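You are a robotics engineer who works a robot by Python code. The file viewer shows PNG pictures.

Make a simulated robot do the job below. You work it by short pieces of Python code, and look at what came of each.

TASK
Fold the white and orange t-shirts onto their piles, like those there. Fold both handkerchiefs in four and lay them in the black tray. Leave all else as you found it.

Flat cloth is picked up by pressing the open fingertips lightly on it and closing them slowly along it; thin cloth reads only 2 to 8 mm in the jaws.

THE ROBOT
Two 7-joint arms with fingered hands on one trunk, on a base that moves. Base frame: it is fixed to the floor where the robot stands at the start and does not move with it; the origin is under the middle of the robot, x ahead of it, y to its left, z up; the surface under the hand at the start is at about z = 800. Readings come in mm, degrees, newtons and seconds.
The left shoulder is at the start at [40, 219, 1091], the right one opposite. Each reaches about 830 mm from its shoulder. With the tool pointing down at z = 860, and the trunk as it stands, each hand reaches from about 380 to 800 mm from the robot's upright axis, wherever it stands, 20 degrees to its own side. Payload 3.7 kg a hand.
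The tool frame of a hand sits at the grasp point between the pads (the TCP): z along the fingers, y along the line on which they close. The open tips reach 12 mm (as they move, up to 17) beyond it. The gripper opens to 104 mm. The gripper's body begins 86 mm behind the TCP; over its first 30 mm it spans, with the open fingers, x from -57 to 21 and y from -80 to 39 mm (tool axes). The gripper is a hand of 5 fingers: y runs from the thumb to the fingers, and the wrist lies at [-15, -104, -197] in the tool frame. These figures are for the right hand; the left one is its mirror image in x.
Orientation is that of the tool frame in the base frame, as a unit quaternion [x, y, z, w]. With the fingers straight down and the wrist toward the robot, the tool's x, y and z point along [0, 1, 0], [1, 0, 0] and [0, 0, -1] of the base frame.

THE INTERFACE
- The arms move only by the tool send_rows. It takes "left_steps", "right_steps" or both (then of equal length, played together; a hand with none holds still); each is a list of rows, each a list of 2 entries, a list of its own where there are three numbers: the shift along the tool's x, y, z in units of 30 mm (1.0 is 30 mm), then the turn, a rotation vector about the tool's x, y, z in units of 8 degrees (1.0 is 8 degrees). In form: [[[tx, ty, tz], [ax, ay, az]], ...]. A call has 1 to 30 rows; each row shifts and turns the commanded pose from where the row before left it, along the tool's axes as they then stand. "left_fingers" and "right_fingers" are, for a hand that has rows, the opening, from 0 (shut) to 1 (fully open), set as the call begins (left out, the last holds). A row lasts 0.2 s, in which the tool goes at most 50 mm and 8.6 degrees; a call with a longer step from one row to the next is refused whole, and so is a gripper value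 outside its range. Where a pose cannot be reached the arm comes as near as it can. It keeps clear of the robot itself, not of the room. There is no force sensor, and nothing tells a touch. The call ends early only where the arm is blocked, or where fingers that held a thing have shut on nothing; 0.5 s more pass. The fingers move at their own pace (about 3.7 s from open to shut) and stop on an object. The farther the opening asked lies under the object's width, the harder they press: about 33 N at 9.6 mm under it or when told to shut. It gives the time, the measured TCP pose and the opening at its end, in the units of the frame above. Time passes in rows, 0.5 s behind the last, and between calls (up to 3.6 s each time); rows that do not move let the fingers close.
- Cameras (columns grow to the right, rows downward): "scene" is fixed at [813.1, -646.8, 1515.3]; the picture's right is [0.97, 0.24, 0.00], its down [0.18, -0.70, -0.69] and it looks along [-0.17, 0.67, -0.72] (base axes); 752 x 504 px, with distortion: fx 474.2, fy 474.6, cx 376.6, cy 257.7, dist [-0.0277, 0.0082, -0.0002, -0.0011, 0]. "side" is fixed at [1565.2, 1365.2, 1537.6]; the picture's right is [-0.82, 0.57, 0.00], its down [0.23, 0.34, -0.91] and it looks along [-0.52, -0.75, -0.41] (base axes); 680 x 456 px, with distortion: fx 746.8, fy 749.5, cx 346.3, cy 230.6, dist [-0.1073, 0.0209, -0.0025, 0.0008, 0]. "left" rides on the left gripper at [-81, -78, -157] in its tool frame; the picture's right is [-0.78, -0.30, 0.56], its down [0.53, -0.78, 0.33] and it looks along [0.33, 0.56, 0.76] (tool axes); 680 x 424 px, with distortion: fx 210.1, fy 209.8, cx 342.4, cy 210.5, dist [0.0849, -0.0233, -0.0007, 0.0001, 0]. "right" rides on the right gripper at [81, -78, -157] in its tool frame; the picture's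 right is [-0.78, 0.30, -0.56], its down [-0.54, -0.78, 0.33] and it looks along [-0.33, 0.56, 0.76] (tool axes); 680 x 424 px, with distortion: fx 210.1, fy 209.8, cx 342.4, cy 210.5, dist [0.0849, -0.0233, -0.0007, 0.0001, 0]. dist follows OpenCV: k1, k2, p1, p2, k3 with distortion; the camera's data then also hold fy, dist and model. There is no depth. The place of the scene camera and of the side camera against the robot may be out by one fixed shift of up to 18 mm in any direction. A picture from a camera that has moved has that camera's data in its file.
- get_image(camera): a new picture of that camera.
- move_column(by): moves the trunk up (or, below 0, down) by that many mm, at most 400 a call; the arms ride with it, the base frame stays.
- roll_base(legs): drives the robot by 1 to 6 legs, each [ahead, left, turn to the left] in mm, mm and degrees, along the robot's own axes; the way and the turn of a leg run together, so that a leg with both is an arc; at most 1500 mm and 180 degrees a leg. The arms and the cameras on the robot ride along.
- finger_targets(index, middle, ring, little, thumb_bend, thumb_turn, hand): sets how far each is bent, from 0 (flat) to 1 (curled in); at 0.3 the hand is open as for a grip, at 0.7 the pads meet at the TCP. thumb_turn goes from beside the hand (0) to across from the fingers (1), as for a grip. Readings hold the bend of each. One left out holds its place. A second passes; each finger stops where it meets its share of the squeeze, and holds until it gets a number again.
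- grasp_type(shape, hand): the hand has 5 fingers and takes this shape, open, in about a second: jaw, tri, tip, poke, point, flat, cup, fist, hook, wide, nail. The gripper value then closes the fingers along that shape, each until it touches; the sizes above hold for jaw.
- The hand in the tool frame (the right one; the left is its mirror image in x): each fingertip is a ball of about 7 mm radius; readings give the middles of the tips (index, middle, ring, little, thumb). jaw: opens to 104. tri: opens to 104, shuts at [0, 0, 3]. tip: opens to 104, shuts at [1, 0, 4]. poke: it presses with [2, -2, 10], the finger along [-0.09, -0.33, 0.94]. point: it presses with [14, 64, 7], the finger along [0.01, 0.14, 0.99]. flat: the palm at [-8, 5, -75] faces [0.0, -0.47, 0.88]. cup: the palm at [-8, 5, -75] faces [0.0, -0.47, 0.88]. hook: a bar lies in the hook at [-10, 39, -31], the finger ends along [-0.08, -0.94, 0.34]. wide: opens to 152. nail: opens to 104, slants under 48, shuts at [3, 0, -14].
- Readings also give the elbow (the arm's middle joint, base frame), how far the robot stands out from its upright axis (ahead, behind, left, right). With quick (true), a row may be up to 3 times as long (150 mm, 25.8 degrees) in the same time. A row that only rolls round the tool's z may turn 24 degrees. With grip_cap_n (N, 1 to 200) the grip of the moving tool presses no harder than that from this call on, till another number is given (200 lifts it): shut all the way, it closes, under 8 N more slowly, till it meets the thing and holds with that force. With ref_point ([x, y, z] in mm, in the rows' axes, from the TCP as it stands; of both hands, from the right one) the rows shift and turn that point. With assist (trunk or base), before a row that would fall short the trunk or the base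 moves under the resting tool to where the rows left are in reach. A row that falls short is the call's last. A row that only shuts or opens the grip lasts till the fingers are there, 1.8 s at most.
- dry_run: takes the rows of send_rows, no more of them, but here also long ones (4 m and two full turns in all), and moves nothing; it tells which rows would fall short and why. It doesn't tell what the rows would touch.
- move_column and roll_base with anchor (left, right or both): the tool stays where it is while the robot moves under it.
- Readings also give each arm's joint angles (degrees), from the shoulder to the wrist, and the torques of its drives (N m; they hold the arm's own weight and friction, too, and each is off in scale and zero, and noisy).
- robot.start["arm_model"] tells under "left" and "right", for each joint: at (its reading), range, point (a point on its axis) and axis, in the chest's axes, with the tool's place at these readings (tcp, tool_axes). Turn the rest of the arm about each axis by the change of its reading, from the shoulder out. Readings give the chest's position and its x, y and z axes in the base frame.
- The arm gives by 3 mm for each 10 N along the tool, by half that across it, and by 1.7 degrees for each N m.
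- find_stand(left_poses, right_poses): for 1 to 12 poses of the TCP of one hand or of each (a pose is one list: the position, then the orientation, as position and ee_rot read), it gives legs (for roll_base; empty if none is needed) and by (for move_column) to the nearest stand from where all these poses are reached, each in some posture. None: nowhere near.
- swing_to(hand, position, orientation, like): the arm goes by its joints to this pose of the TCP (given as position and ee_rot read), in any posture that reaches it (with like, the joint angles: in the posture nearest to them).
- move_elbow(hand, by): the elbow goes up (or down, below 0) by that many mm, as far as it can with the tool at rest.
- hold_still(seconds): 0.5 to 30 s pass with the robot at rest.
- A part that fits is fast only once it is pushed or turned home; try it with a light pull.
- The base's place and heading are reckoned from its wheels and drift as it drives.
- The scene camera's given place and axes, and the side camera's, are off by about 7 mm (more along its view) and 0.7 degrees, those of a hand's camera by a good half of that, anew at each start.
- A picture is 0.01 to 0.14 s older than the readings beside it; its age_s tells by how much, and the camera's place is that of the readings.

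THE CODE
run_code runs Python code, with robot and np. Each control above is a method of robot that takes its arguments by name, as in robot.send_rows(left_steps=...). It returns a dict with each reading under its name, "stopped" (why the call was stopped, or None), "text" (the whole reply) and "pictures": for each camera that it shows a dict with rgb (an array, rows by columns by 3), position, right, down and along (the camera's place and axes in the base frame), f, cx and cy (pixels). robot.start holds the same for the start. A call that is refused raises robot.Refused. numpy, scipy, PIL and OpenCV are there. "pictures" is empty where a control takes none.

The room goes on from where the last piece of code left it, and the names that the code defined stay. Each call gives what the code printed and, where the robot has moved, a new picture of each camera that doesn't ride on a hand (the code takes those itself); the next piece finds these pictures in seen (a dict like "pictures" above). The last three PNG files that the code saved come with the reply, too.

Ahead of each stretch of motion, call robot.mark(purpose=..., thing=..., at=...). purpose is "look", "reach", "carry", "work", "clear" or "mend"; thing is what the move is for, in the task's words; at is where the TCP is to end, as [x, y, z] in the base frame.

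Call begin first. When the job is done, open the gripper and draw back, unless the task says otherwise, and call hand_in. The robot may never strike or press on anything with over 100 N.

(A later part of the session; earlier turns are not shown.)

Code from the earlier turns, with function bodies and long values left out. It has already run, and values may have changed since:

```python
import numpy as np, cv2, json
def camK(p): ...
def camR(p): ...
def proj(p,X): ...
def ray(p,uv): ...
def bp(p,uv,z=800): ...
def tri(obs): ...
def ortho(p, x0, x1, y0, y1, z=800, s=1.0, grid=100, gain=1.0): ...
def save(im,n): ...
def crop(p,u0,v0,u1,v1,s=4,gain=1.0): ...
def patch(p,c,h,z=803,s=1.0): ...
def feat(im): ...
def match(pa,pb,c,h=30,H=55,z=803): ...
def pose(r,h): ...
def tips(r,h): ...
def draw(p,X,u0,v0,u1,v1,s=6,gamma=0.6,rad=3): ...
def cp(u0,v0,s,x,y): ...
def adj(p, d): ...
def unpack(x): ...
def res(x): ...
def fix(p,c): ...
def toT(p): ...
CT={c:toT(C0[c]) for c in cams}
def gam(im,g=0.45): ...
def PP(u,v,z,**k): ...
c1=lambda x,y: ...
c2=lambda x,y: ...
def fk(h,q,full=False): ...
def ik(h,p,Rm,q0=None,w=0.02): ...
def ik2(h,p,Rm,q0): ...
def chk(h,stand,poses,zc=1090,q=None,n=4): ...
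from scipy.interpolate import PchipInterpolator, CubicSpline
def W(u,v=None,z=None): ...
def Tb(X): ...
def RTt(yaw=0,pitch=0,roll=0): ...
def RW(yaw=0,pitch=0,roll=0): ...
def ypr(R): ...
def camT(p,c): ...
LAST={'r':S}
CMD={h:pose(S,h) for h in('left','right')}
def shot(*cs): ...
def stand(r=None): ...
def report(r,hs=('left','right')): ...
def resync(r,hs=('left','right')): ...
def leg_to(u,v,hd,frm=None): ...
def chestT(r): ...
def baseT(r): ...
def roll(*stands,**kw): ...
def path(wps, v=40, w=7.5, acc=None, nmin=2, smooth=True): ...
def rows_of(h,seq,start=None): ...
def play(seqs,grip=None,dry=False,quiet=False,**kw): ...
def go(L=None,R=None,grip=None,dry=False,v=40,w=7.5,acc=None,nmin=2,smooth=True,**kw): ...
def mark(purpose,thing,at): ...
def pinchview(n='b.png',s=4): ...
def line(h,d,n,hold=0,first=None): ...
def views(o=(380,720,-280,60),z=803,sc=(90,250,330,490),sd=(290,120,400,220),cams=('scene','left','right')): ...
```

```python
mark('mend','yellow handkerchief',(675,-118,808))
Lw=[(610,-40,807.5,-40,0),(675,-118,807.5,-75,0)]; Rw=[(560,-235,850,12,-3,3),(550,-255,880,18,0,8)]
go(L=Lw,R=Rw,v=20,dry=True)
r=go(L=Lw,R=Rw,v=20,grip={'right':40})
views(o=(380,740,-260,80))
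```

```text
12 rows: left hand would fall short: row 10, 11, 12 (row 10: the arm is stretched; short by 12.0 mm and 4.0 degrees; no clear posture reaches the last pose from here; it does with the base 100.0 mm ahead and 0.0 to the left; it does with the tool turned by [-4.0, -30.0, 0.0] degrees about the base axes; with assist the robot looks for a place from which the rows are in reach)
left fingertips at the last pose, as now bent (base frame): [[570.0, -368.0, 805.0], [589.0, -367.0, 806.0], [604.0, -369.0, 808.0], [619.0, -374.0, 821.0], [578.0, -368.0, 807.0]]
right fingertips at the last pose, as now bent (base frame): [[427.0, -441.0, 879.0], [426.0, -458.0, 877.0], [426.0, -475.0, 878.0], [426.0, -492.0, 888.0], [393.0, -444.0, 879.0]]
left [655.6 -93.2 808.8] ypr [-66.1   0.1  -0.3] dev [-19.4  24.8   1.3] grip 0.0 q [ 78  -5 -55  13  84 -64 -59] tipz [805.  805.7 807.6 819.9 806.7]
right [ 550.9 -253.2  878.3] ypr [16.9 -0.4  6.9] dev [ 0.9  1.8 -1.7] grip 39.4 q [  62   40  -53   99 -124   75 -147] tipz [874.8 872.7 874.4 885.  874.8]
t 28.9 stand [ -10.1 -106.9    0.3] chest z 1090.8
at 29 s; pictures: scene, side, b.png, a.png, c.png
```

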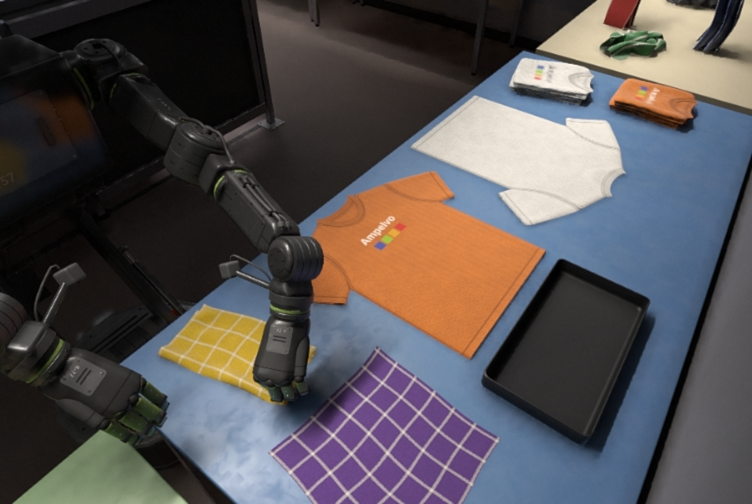

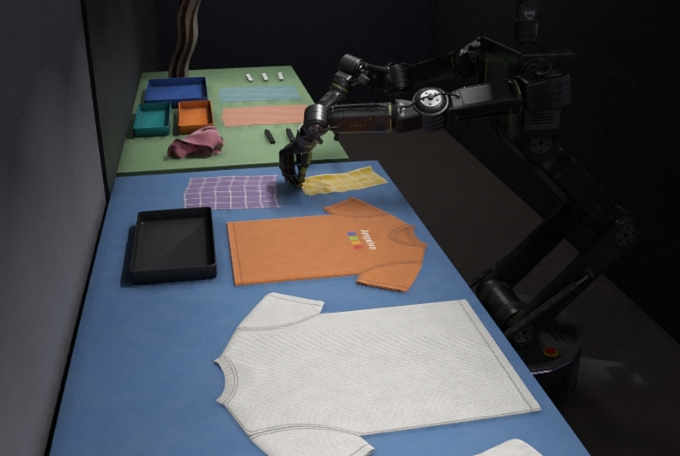

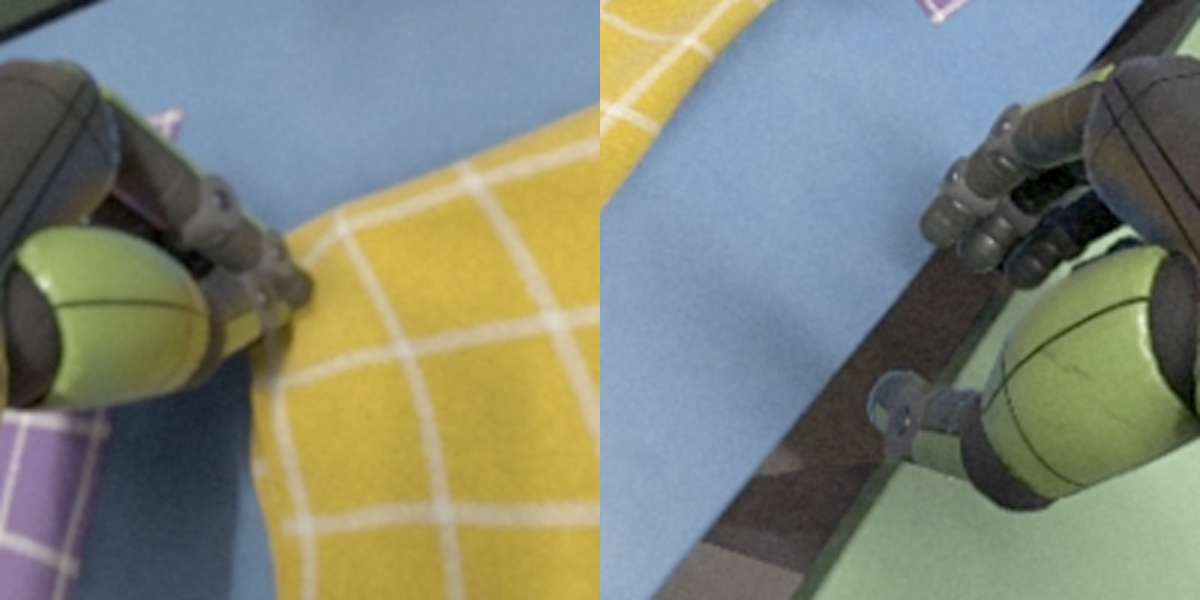

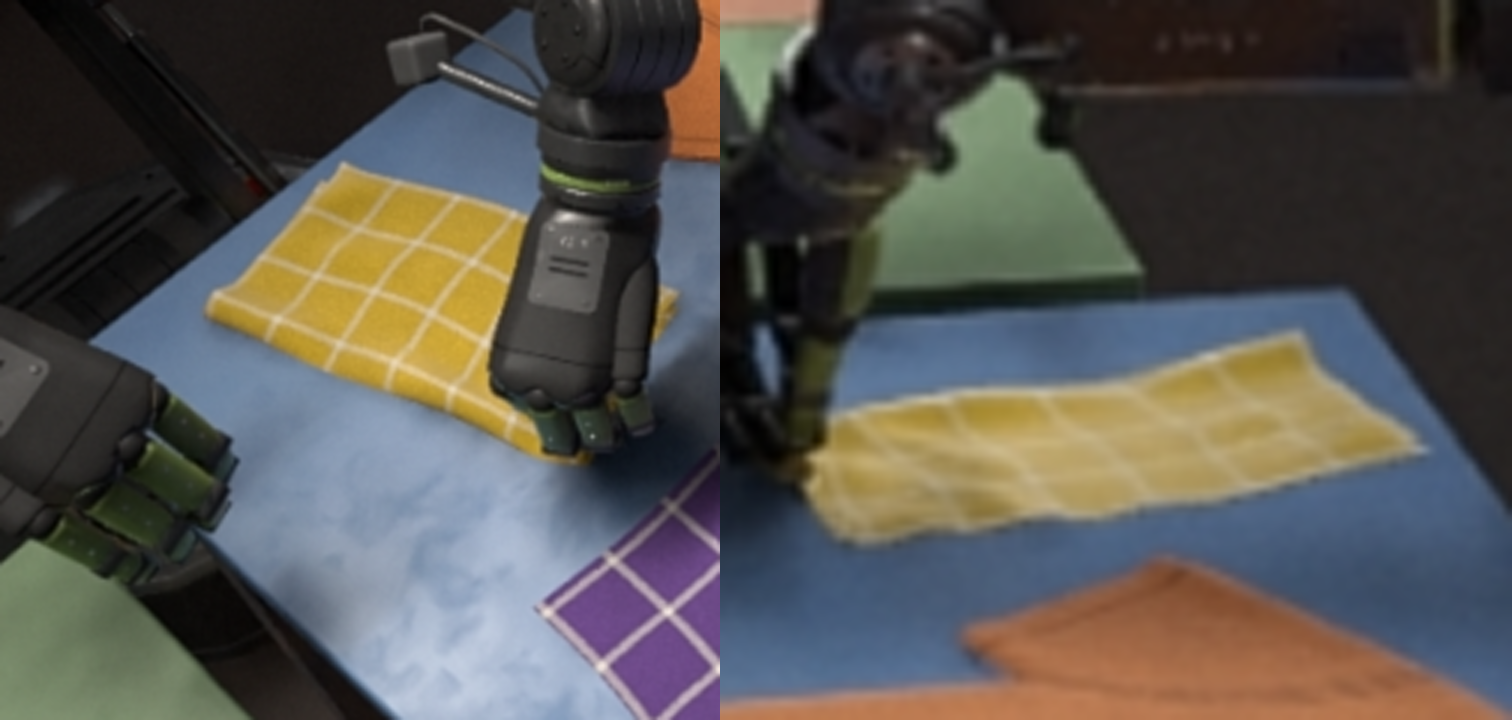

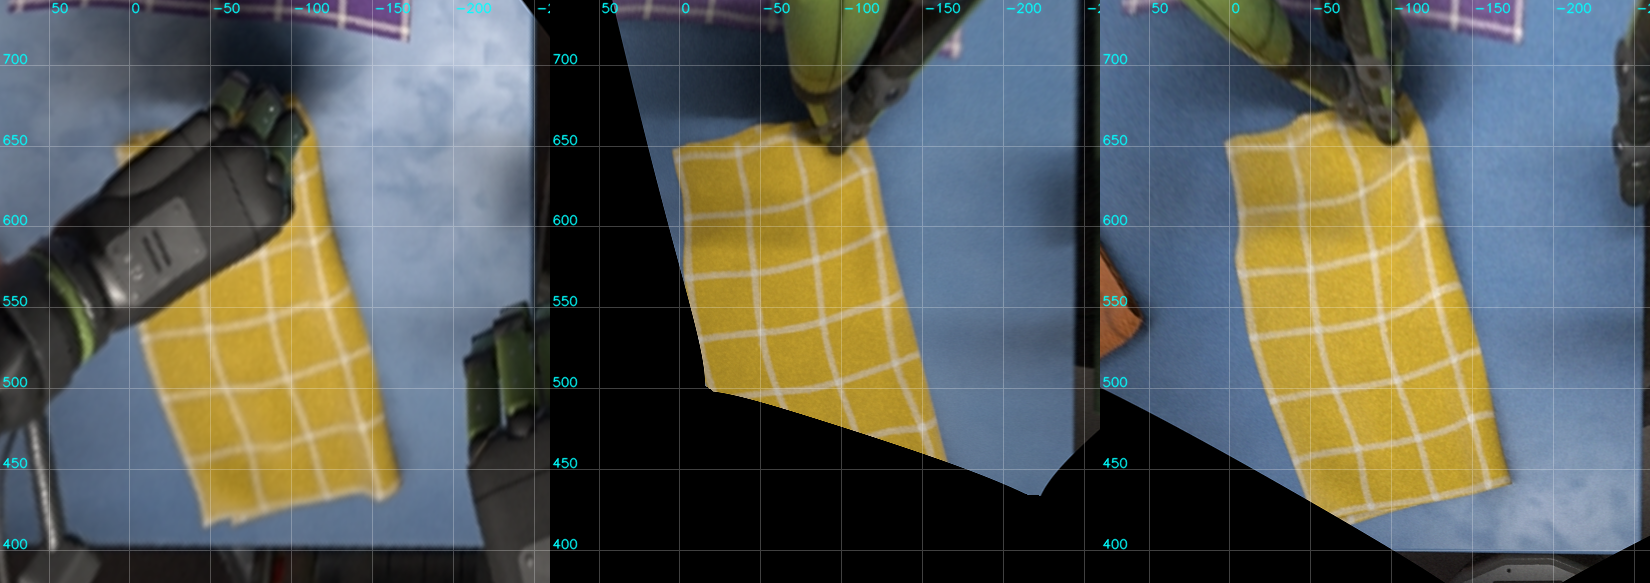

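```python
resync(LAST['r'])
def play(seqs,grip=None,dry=False,quiet=False,force=False,**kw):
    n=len(next(iter(seqs.values())))
    r=robot.dry_run(**{h+'_steps':rows_of(h,s if n<=30 else [s[int(round(i))] for i in np.linspace(0,n-1,30)]) for h,s in seqs.items()})
    ok='every row is in reach' in r['text']
    if dry or not ok:
        print(n,'rows:',r['text'].split('\nleft fingertips')[0].split('\nright fingertips')[0])
        if dry: return r
        if not force: raise RuntimeError('not in reach, nothing moved')
    for i in range(0,n,30):
        a={h+'_steps':rows_of(h,s[i:i+30]) for h,s in seqs.items()}
        if grip is not None and i==0:
            for h in seqs:
                g=grip.get(h) if isinstance(grip,dict) else grip
                if g is not None: a[h+'_fingers']=float(np.clip(g/104,0,1))
        r=robot.send_rows(**a,**kw); LAST['r']=r
        for h,s in seqs.items(): CMD[h]=s[min(i+30,n)-1]
        far=max(np.linalg.norm(pose(r,h)[0]-CMD[h][0]) for h in seqs)
        if r['stopped'] or far>12:
            report(r,seqs.keys()); print(r['text'][:500]); resync(r,seqs.keys()); raise RuntimeError('stopped or fell short')
    if not quiet: report(r,seqs.keys())
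    return r
Lw=[(645,-88,840,-62,0,0),(590,-45,862,-30,2,-8),(537,-33,835,-2,5,-13)]
Rw=[(552,-235,878,19,1,8),(556,-160,868,24,3,11),(557,-122,839,28,5,13)]
mark('reach','yellow handkerchief',(537,-33,835))
r=go(L=Lw,R=Rw,v=30,grip=42)
views(o=(380,740,-260,80))
```

```text
left [535.7 -33.  834. ] ypr [ -1.9   5.2 -12.8] dev [-1.3  0.  -1. ] grip 40.6 q [ 57  33 -62 106  34 -73  65] tipz [834.  830.7 830.4 838.9 828.1]
right [ 557.  -120.9  839.9] ypr [27.9  5.2 12.9] dev [0.  1.1 0.9] grip 41.8 q [  58   25  -56   91 -127   63 -151] tipz [840.1 836.  835.9 845.  834.7]
t 32.3 stand [ -10.1 -106.9    0.3] chest z 1090.7
at 32 s; pictures: scene, side, b.png, a.png, c.png
```

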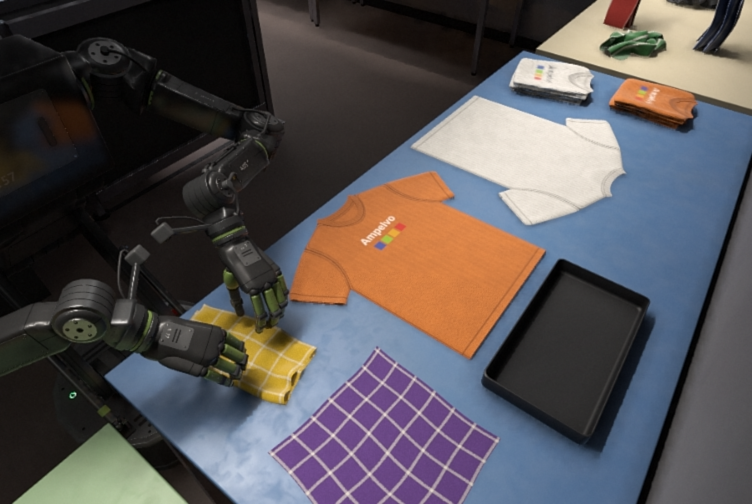

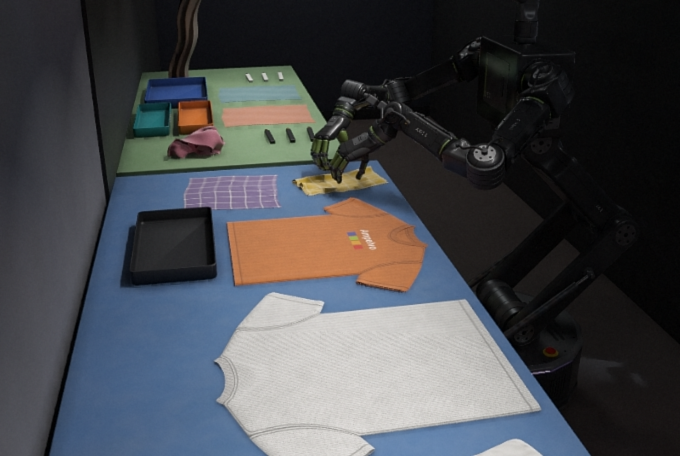

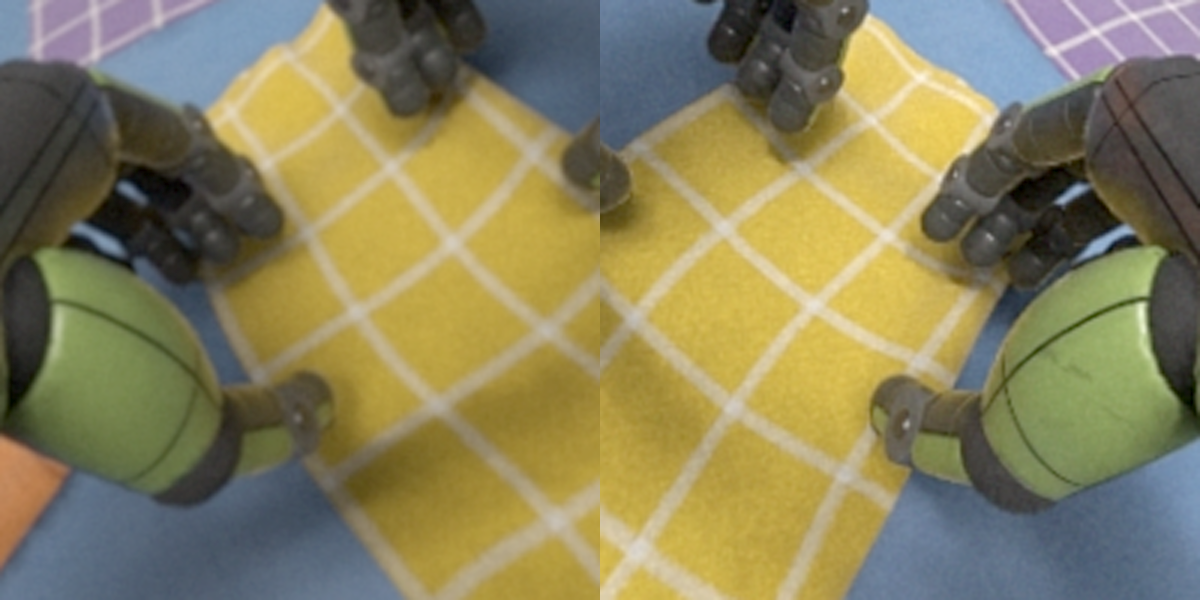

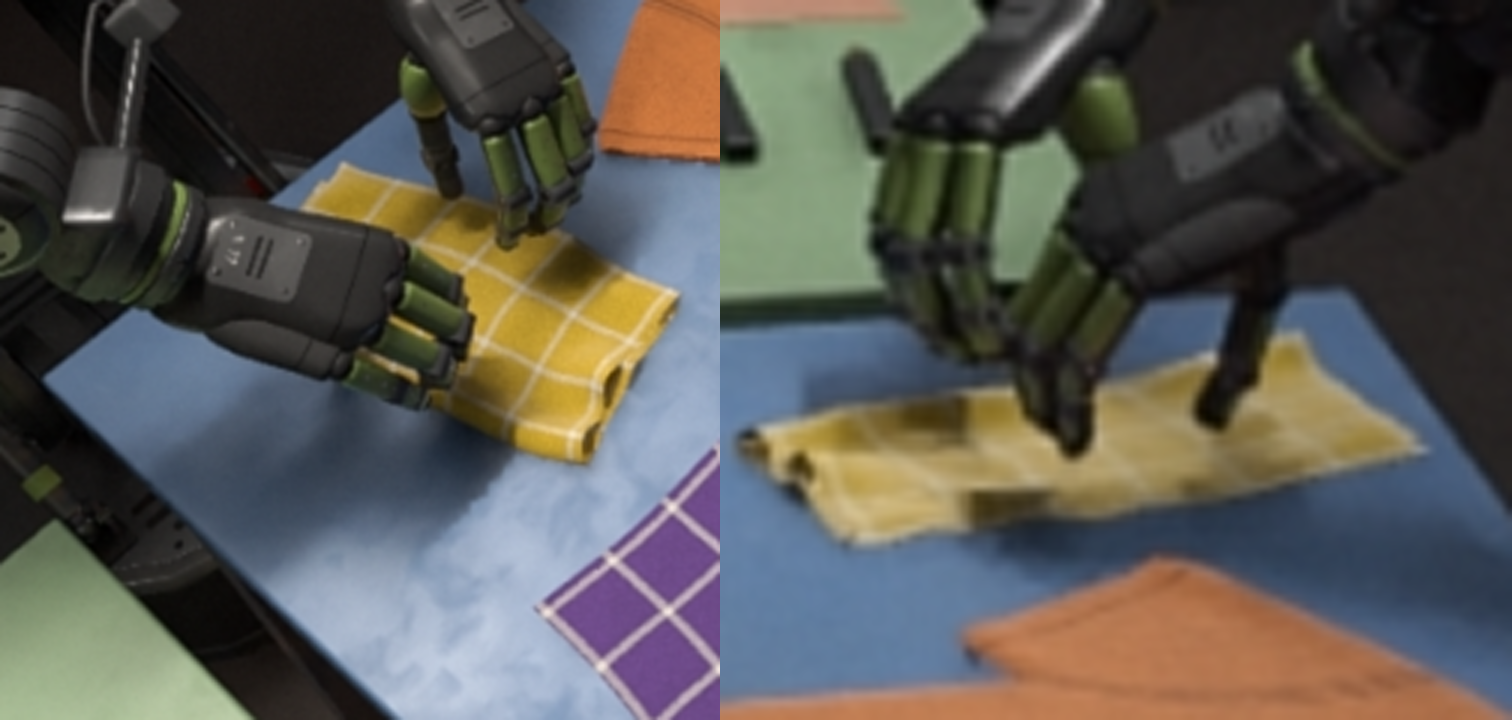

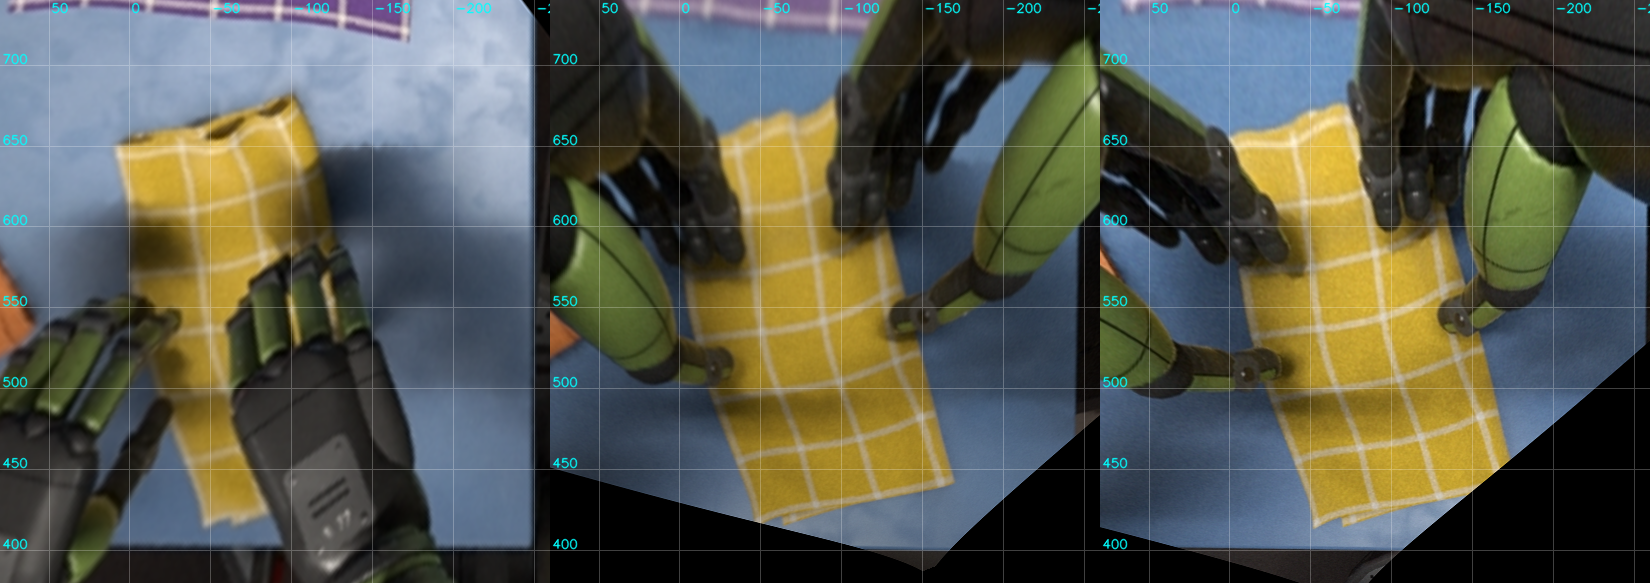

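```python
mark('reach','yellow handkerchief',(537,-34,809))
r=go(L=[(537.5,-34,809,-2,4,-13)],R=[(556,-121,811.5,28,5,13)],v=10)
r=play({'left':line('left',(0,0,0),8),'right':line('right',(0,0,0),8)},grip=0)
print(r['left_fingertips'],r['right_fingertips'])
views(o=(380,740,-260,80))
```

```text
left [536.3 -33.6 812.3] ypr [ -2.    4.2 -12.8] dev [-1.2  0.4  3.3] grip 41.5 q [ 55  32 -63 103  33 -71  64] tipz [811.8 808.5 808.2 816.6 807.3]
right [ 555.9 -119.7  816.5] ypr [28.5  5.2 13. ] dev [-0.1  1.3  5. ] grip 42.6 q [  56   25  -58   89 -128   60 -152] tipz [816.7 812.6 812.4 821.5 811.3]
t 33.8 stand [ -10.2 -106.9    0.3] chest z 1090.8
left [536.7 -35.1 812. ] ypr [ -2.    4.6 -12.8] dev [-0.8 -1.1  3. ] grip 0.0 q [ 55  32 -63 103  33 -71  64] tipz [810.2 806.1 806.1 814.3 810.9]
right [ 556.5 -118.8  816.6] ypr [28.5  5.5 13. ] dev [0.5 2.2 5.1] grip 0.0 q [  56   25  -58   89 -128   60 -152] tipz [815.  811.5 810.4 818.8 814.5]
t 37.5 stand [ -10.2 -106.9    0.3] chest z 1090.7
[[-7.7, 3.1, 3.9], [10.7, -4.0, 3.3], [26.7, -0.5, 0.0], [42.8, 2.6, -11.9], [-1.9, -8.8, 0.8]] [[6.9, 0.1, 3.2], [-11.1, -1.5, 2.6], [-27.7, -1.1, -0.1], [-42.6, 2.0, -11.9], [-0.9, -10.9, 0.9]]
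at 38 s; pictures: scene, side, b.png, a.png, c.png
```

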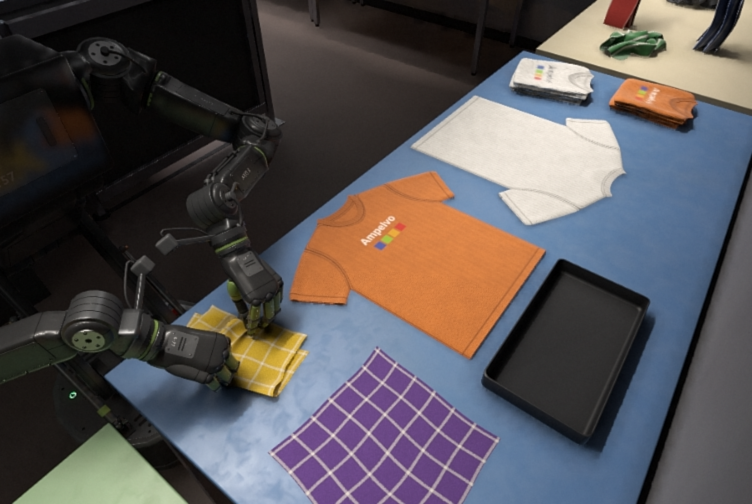

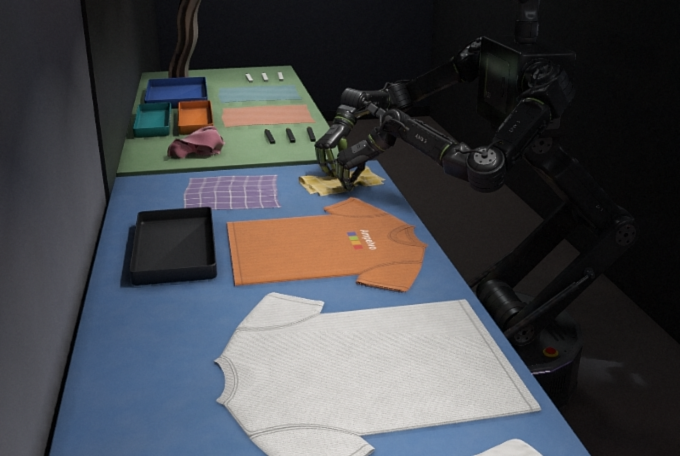

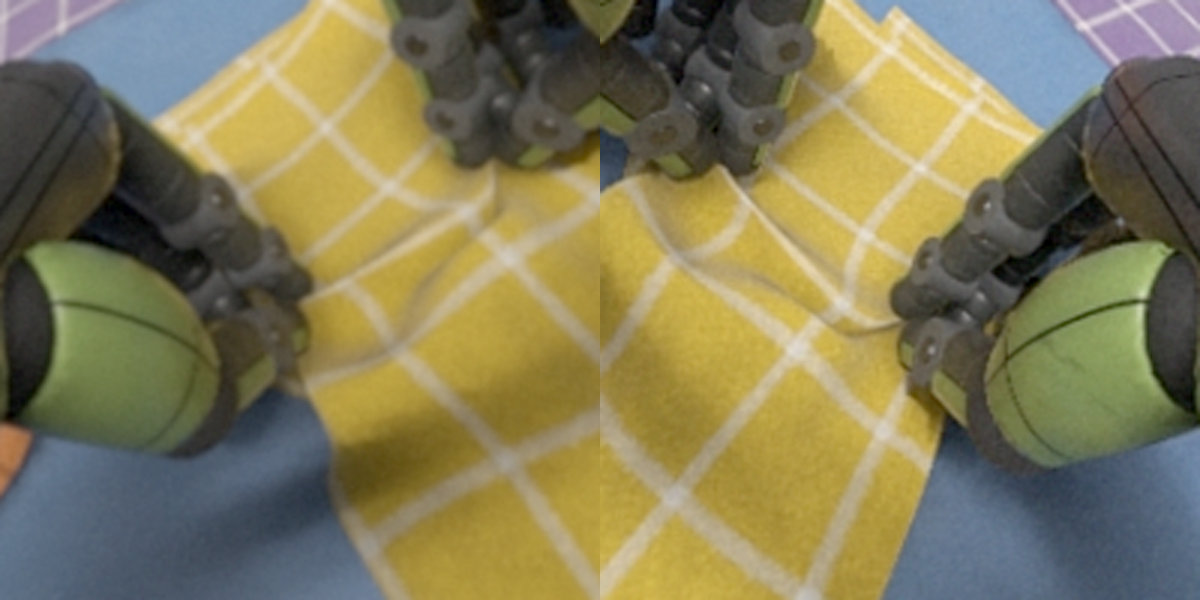

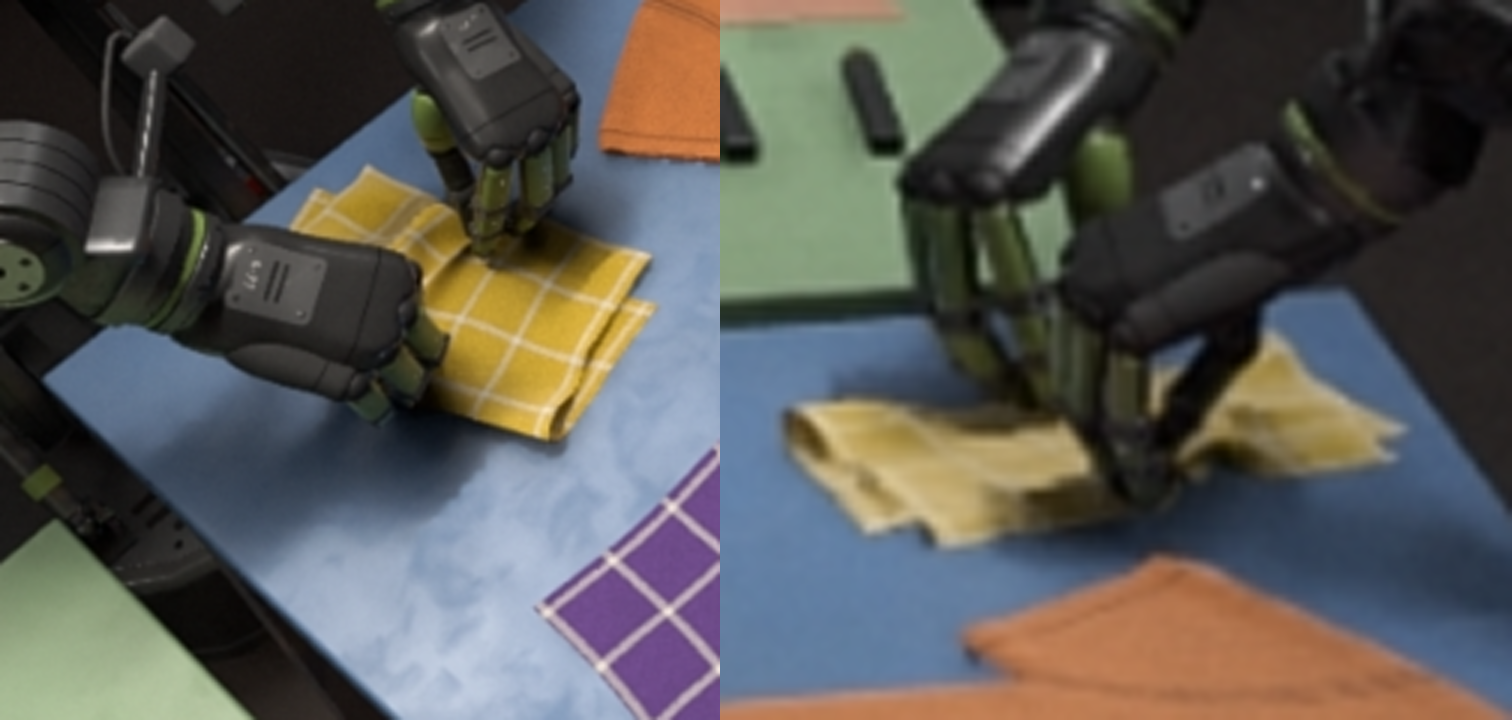

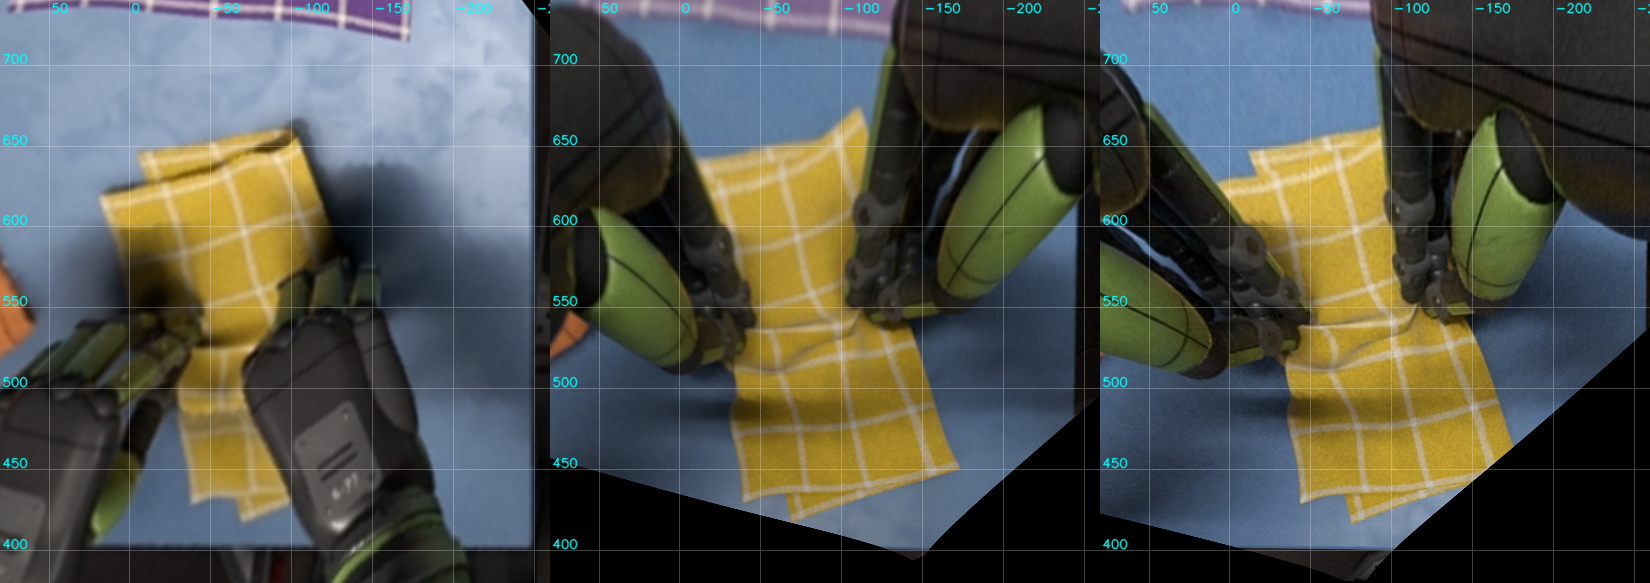

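```python
mark('mend','yellow handkerchief',(541,-57,809))
r=go(L=[(537.5,-34,810,-2,4,-13)],R=[(556,-121,823,28,5,26)],grip={'left':44},acc=0,nmin=8)
Lw=[(538,-37,824,-2,3,-11),(541,-55,824,-2,2,-7),(541.5,-57,808.5,-2,2,-7)]
r=go(L=Lw,v=10)
views(o=(380,740,-260,80))
```

```text
left [537.6 -33.7 813. ] ypr [ -1.9   4.2 -12.8] dev [0.1 0.3 3. ] grip 44.9 q [ 55  32 -62 103  33 -71  64] tipz [813.2 809.  808.4 817.1 808. ]
right [ 555.6 -120.5  823.7] ypr [28.1  5.2 25.9] dev [-0.4  0.5  0.7] grip 0.0 q [  53   26  -52   85 -114   56 -159] tipz [823.3 815.5 811.2 816.  821.9]
t 39.9 stand [ -10.1 -106.9    0.3] chest z 1090.2
left [540.1 -56.8 811.9] ypr [-2.2  1.9 -6.8] dev [-1.4  0.2  3.4] grip 44.4 q [ 59  26 -65  99  32 -78  63] tipz [810.2 807.8 808.9 819.4 808. ]
t 41.8 stand [ -10.1 -106.9    0.3] chest z 1090.3
at 42 s; pictures: scene, side, b.png, a.png, c.png
```

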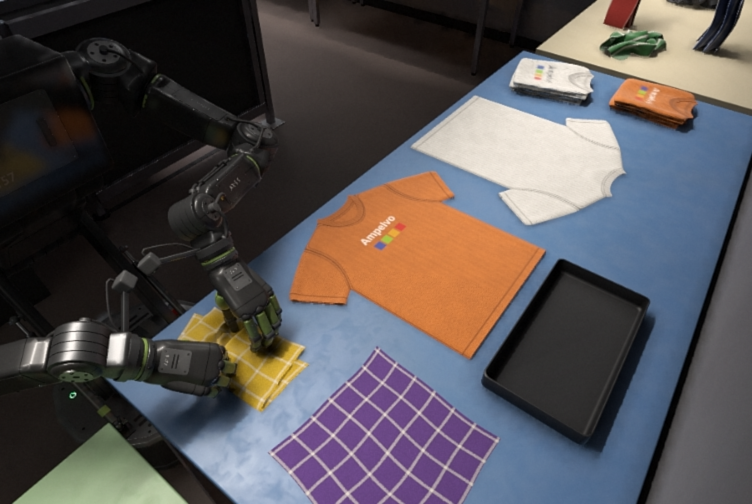

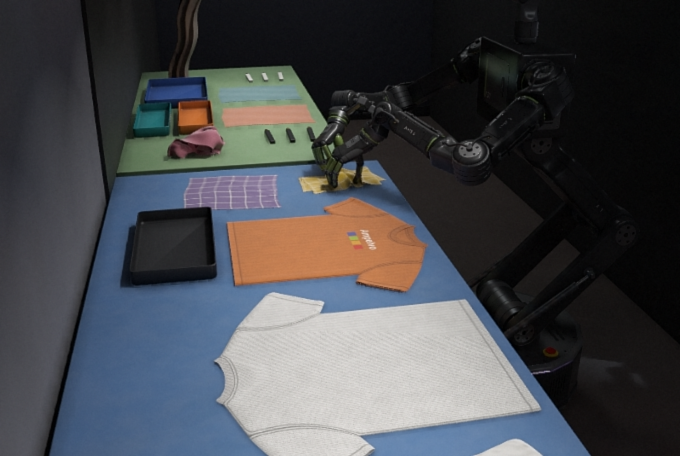

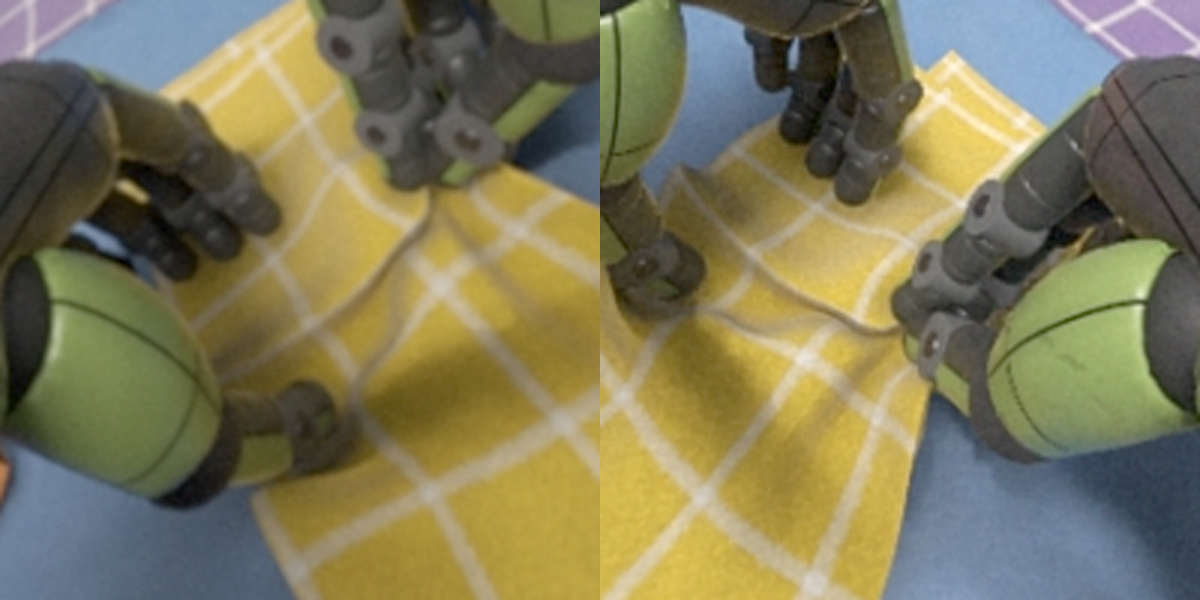

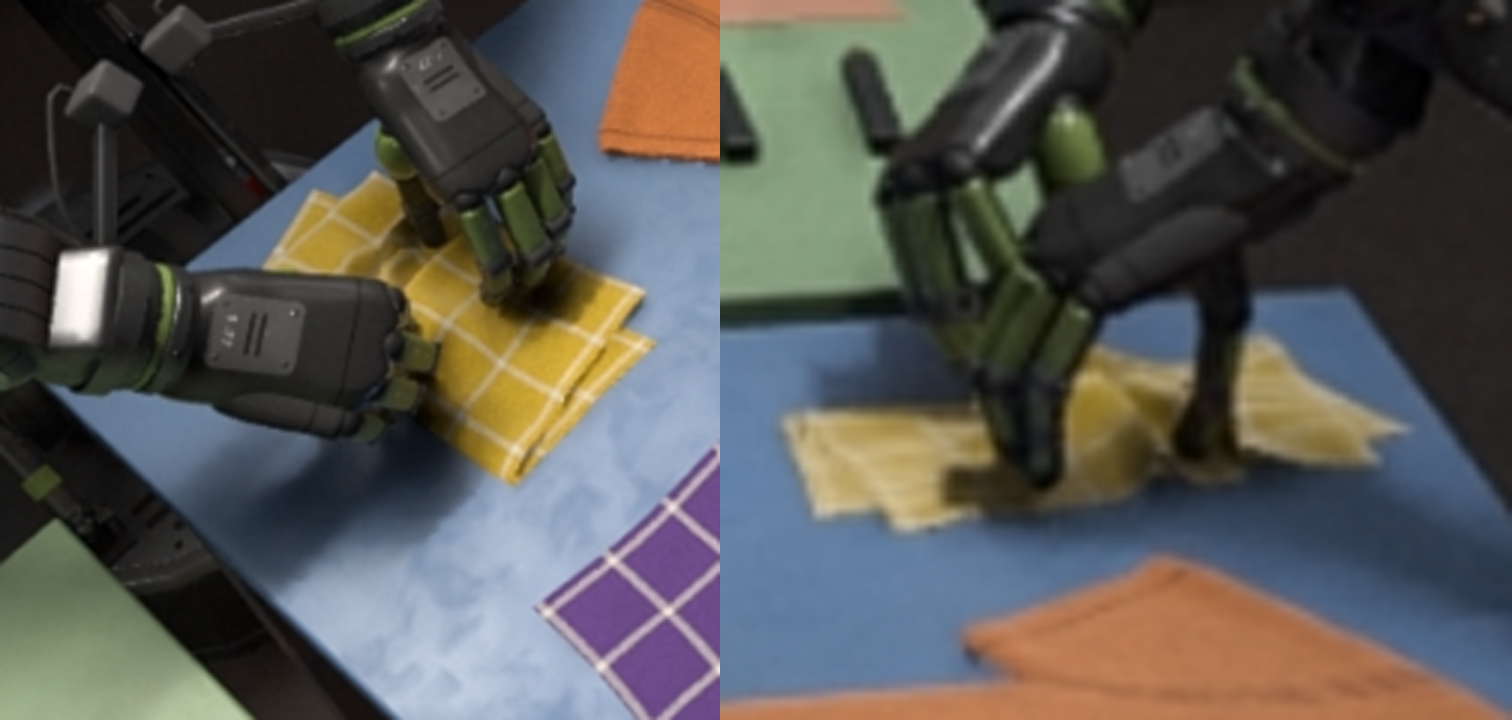

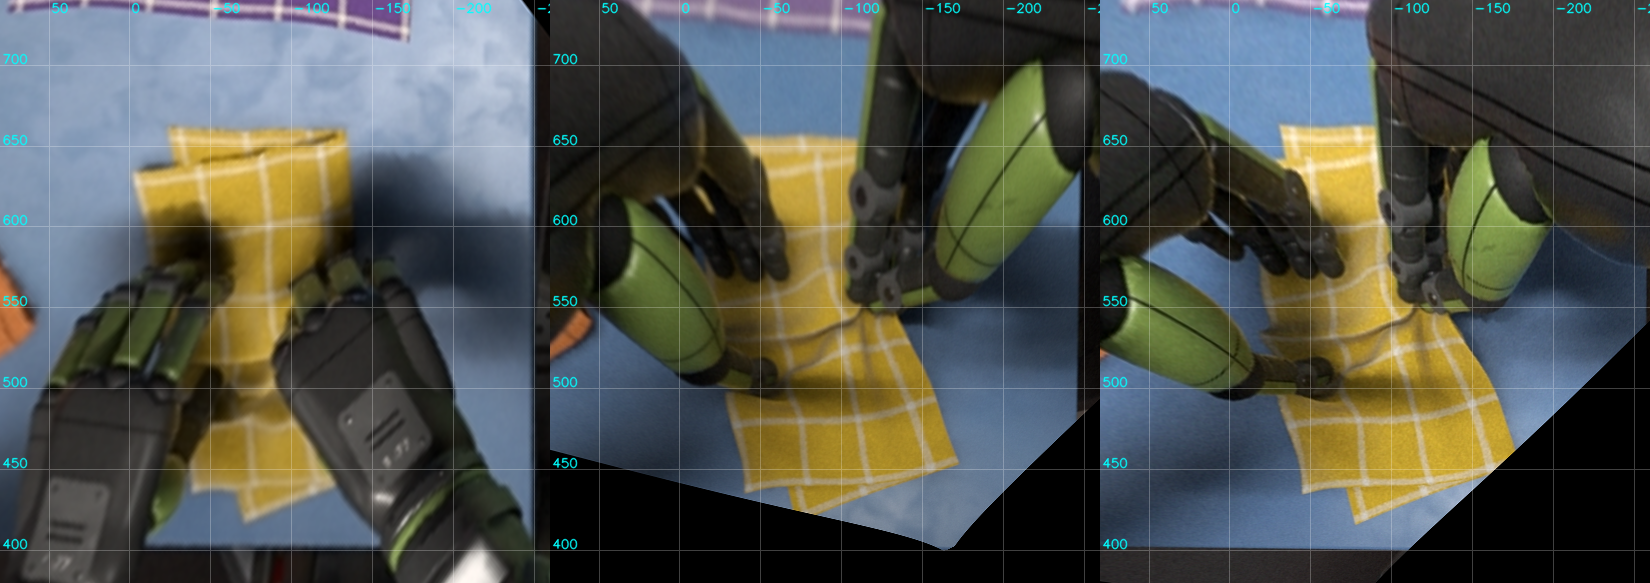

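```python
mark('mend','yellow handkerchief',(556,-121,814))
r=go(L=[(541,-52,835,-2,2,-8),(560,-10,865,0,0,-6)],R=[(556,-121,818,28,5,18),(556,-121,813,28,5,12)],v=25,acc=0)
r=play({'left':line('left',(0,0,0),7),'right':line('right',(0,0,0),7)},grip={'right':52,'left':26})
r=go(L=[(612,-8,850,4,0,0)],R=[(552,-124,845,24,3,8),(475,-110,865,12,0,4)],v=30)
views(o=(380,740,-260,80))
```

```text
left [558.3  -8.9 864.9] ypr [ 0.2  0.2 -6.1] dev [-1.7  1.1 -0.1] grip 43.8 q [ 65  30 -61  98  41 -83  58] tipz [862.3 860.1 861.3 872.  861.8]
right [ 555.9 -119.2  817.4] ypr [28.2  5.4 12.2] dev [-0.1  1.8  4.4] grip 0.0 q [  56   25  -57   90 -129   61 -151] tipz [816.8 811.2 811.1 820.2 815. ]
t 43.3 stand [ -10.1 -106.9    0.3] chest z 1090.2
left [558.1  -9.2 864.5] ypr [ 0.2  0.2 -6.1] dev [-1.9  0.8 -0.5] grip 25.2 q [ 65  30 -61  98  41 -83  58] tipz [861.3 858.9 862.  871.3 861.4]
right [ 556.1 -119.4  817.4] ypr [28.2  5.2 12.2] dev [0.1 1.6 4.4] grip 53.9 q [  56   25  -57   90 -129   61 -151] tipz [817.7 814.1 815.1 823.4 811.1]
t 45.6 stand [ -10.1 -106.9    0.3] chest z 1090.2
Traceback (most recent call last):
  File "code29", line 5, in <module>
    r=go(L=[(612,-8,850,4,0,0)],R=[(552,-124,845,24,3,8),(475,-110,865,12,0,4)],v=30)
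  File "code12", line 94, in go
    return play(path(wps,v,w,acc,nmin,smooth),grip,dry,**kw)
                ~~~~^^^^^^^^^^^^^^^^^^^^^^^^^
  File "code12", line 56, in path
    seg=np.max([np.maximum(np.linalg.norm(np.diff(k[:,:3],axis=0),axis=1)/v,np.linalg.norm(np.diff(k[:,3:],axis=0),axis=1)/w) for k in K.values()],axis=0)
ValueError: setting an array element with a sequence. The requested array has an inhomogeneous shape after 1 dimensions. The detected shape was (2,) + inhomogeneous part.
at 46 s; pictures: scene, side
```

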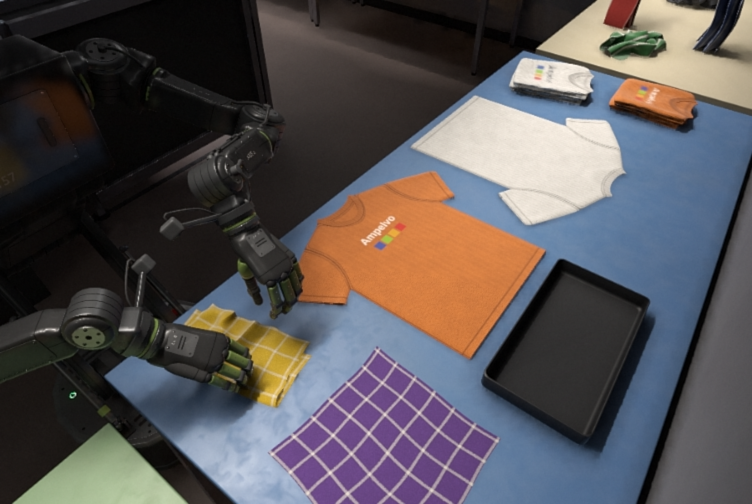

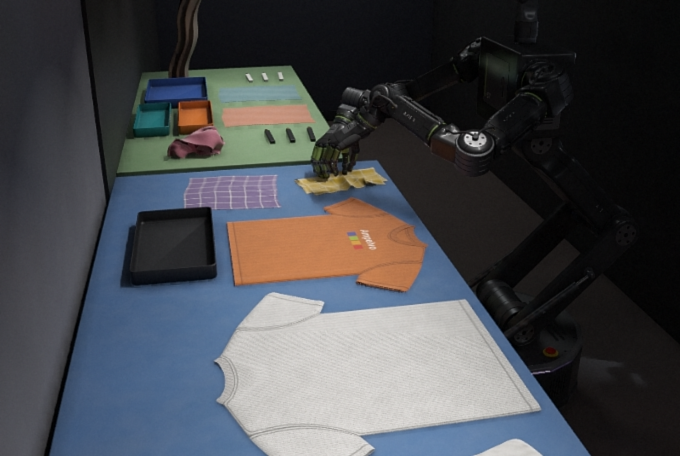

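```python
from scipy.interpolate import interp1d
def path(wps,v=40,w=7.5,acc=None,nmin=2,smooth=True):
    K={}
    for h,l in wps.items():
        a=[np.r_[Tb(CMD[h][0]),ypr(CMD[h][1])]]
        for x in l: a.append(np.r_[x,a[-1][len(x):]].astype(float))
        K[h]=np.array(a)
    cost=lambda k:np.maximum(np.linalg.norm(np.diff(k[:,:3],axis=0),axis=1)/v,np.linalg.norm(np.diff(k[:,3:],axis=0),axis=1)/w)
    same=len({len(k) for k in K.values()})==1
    F={}
    for h,k in K.items():
        seg=np.max([cost(x) for x in K.values()],axis=0) if same else cost(k)
        s=np.r_[0,np.cumsum(np.maximum(seg,1e-3))]; s=s/s[-1]
        F[h]=PchipInterpolator(s,k) if smooth and len(s)>2 else interp1d(s,k,axis=0)
    ss=np.linspace(0,1,600)
    L=np.r_[0,np.cumsum(np.max([cost(f(ss)) for f in F.values()],axis=0)+1e-9)]
    ra=2 if acc is None else acc; n=nmin
    while True:
        prof=np.minimum(1,np.minimum(np.arange(1,n+1),np.arange(n,0,-1))/(ra+1.))
        if prof.sum()>=L[-1]: break
        n+=1
    tt=np.interp(np.cumsum(prof)/prof.sum()*L[-1],L,ss)
    return {h:[(W(x[:3]),RW(*x[3:])) for x in f(np.clip(tt,0,1))] for h,f in F.items()}
views(o=(380,740,-260,80))
```

```text
at 46 s; pictures: b.png, a.png, c.png
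```

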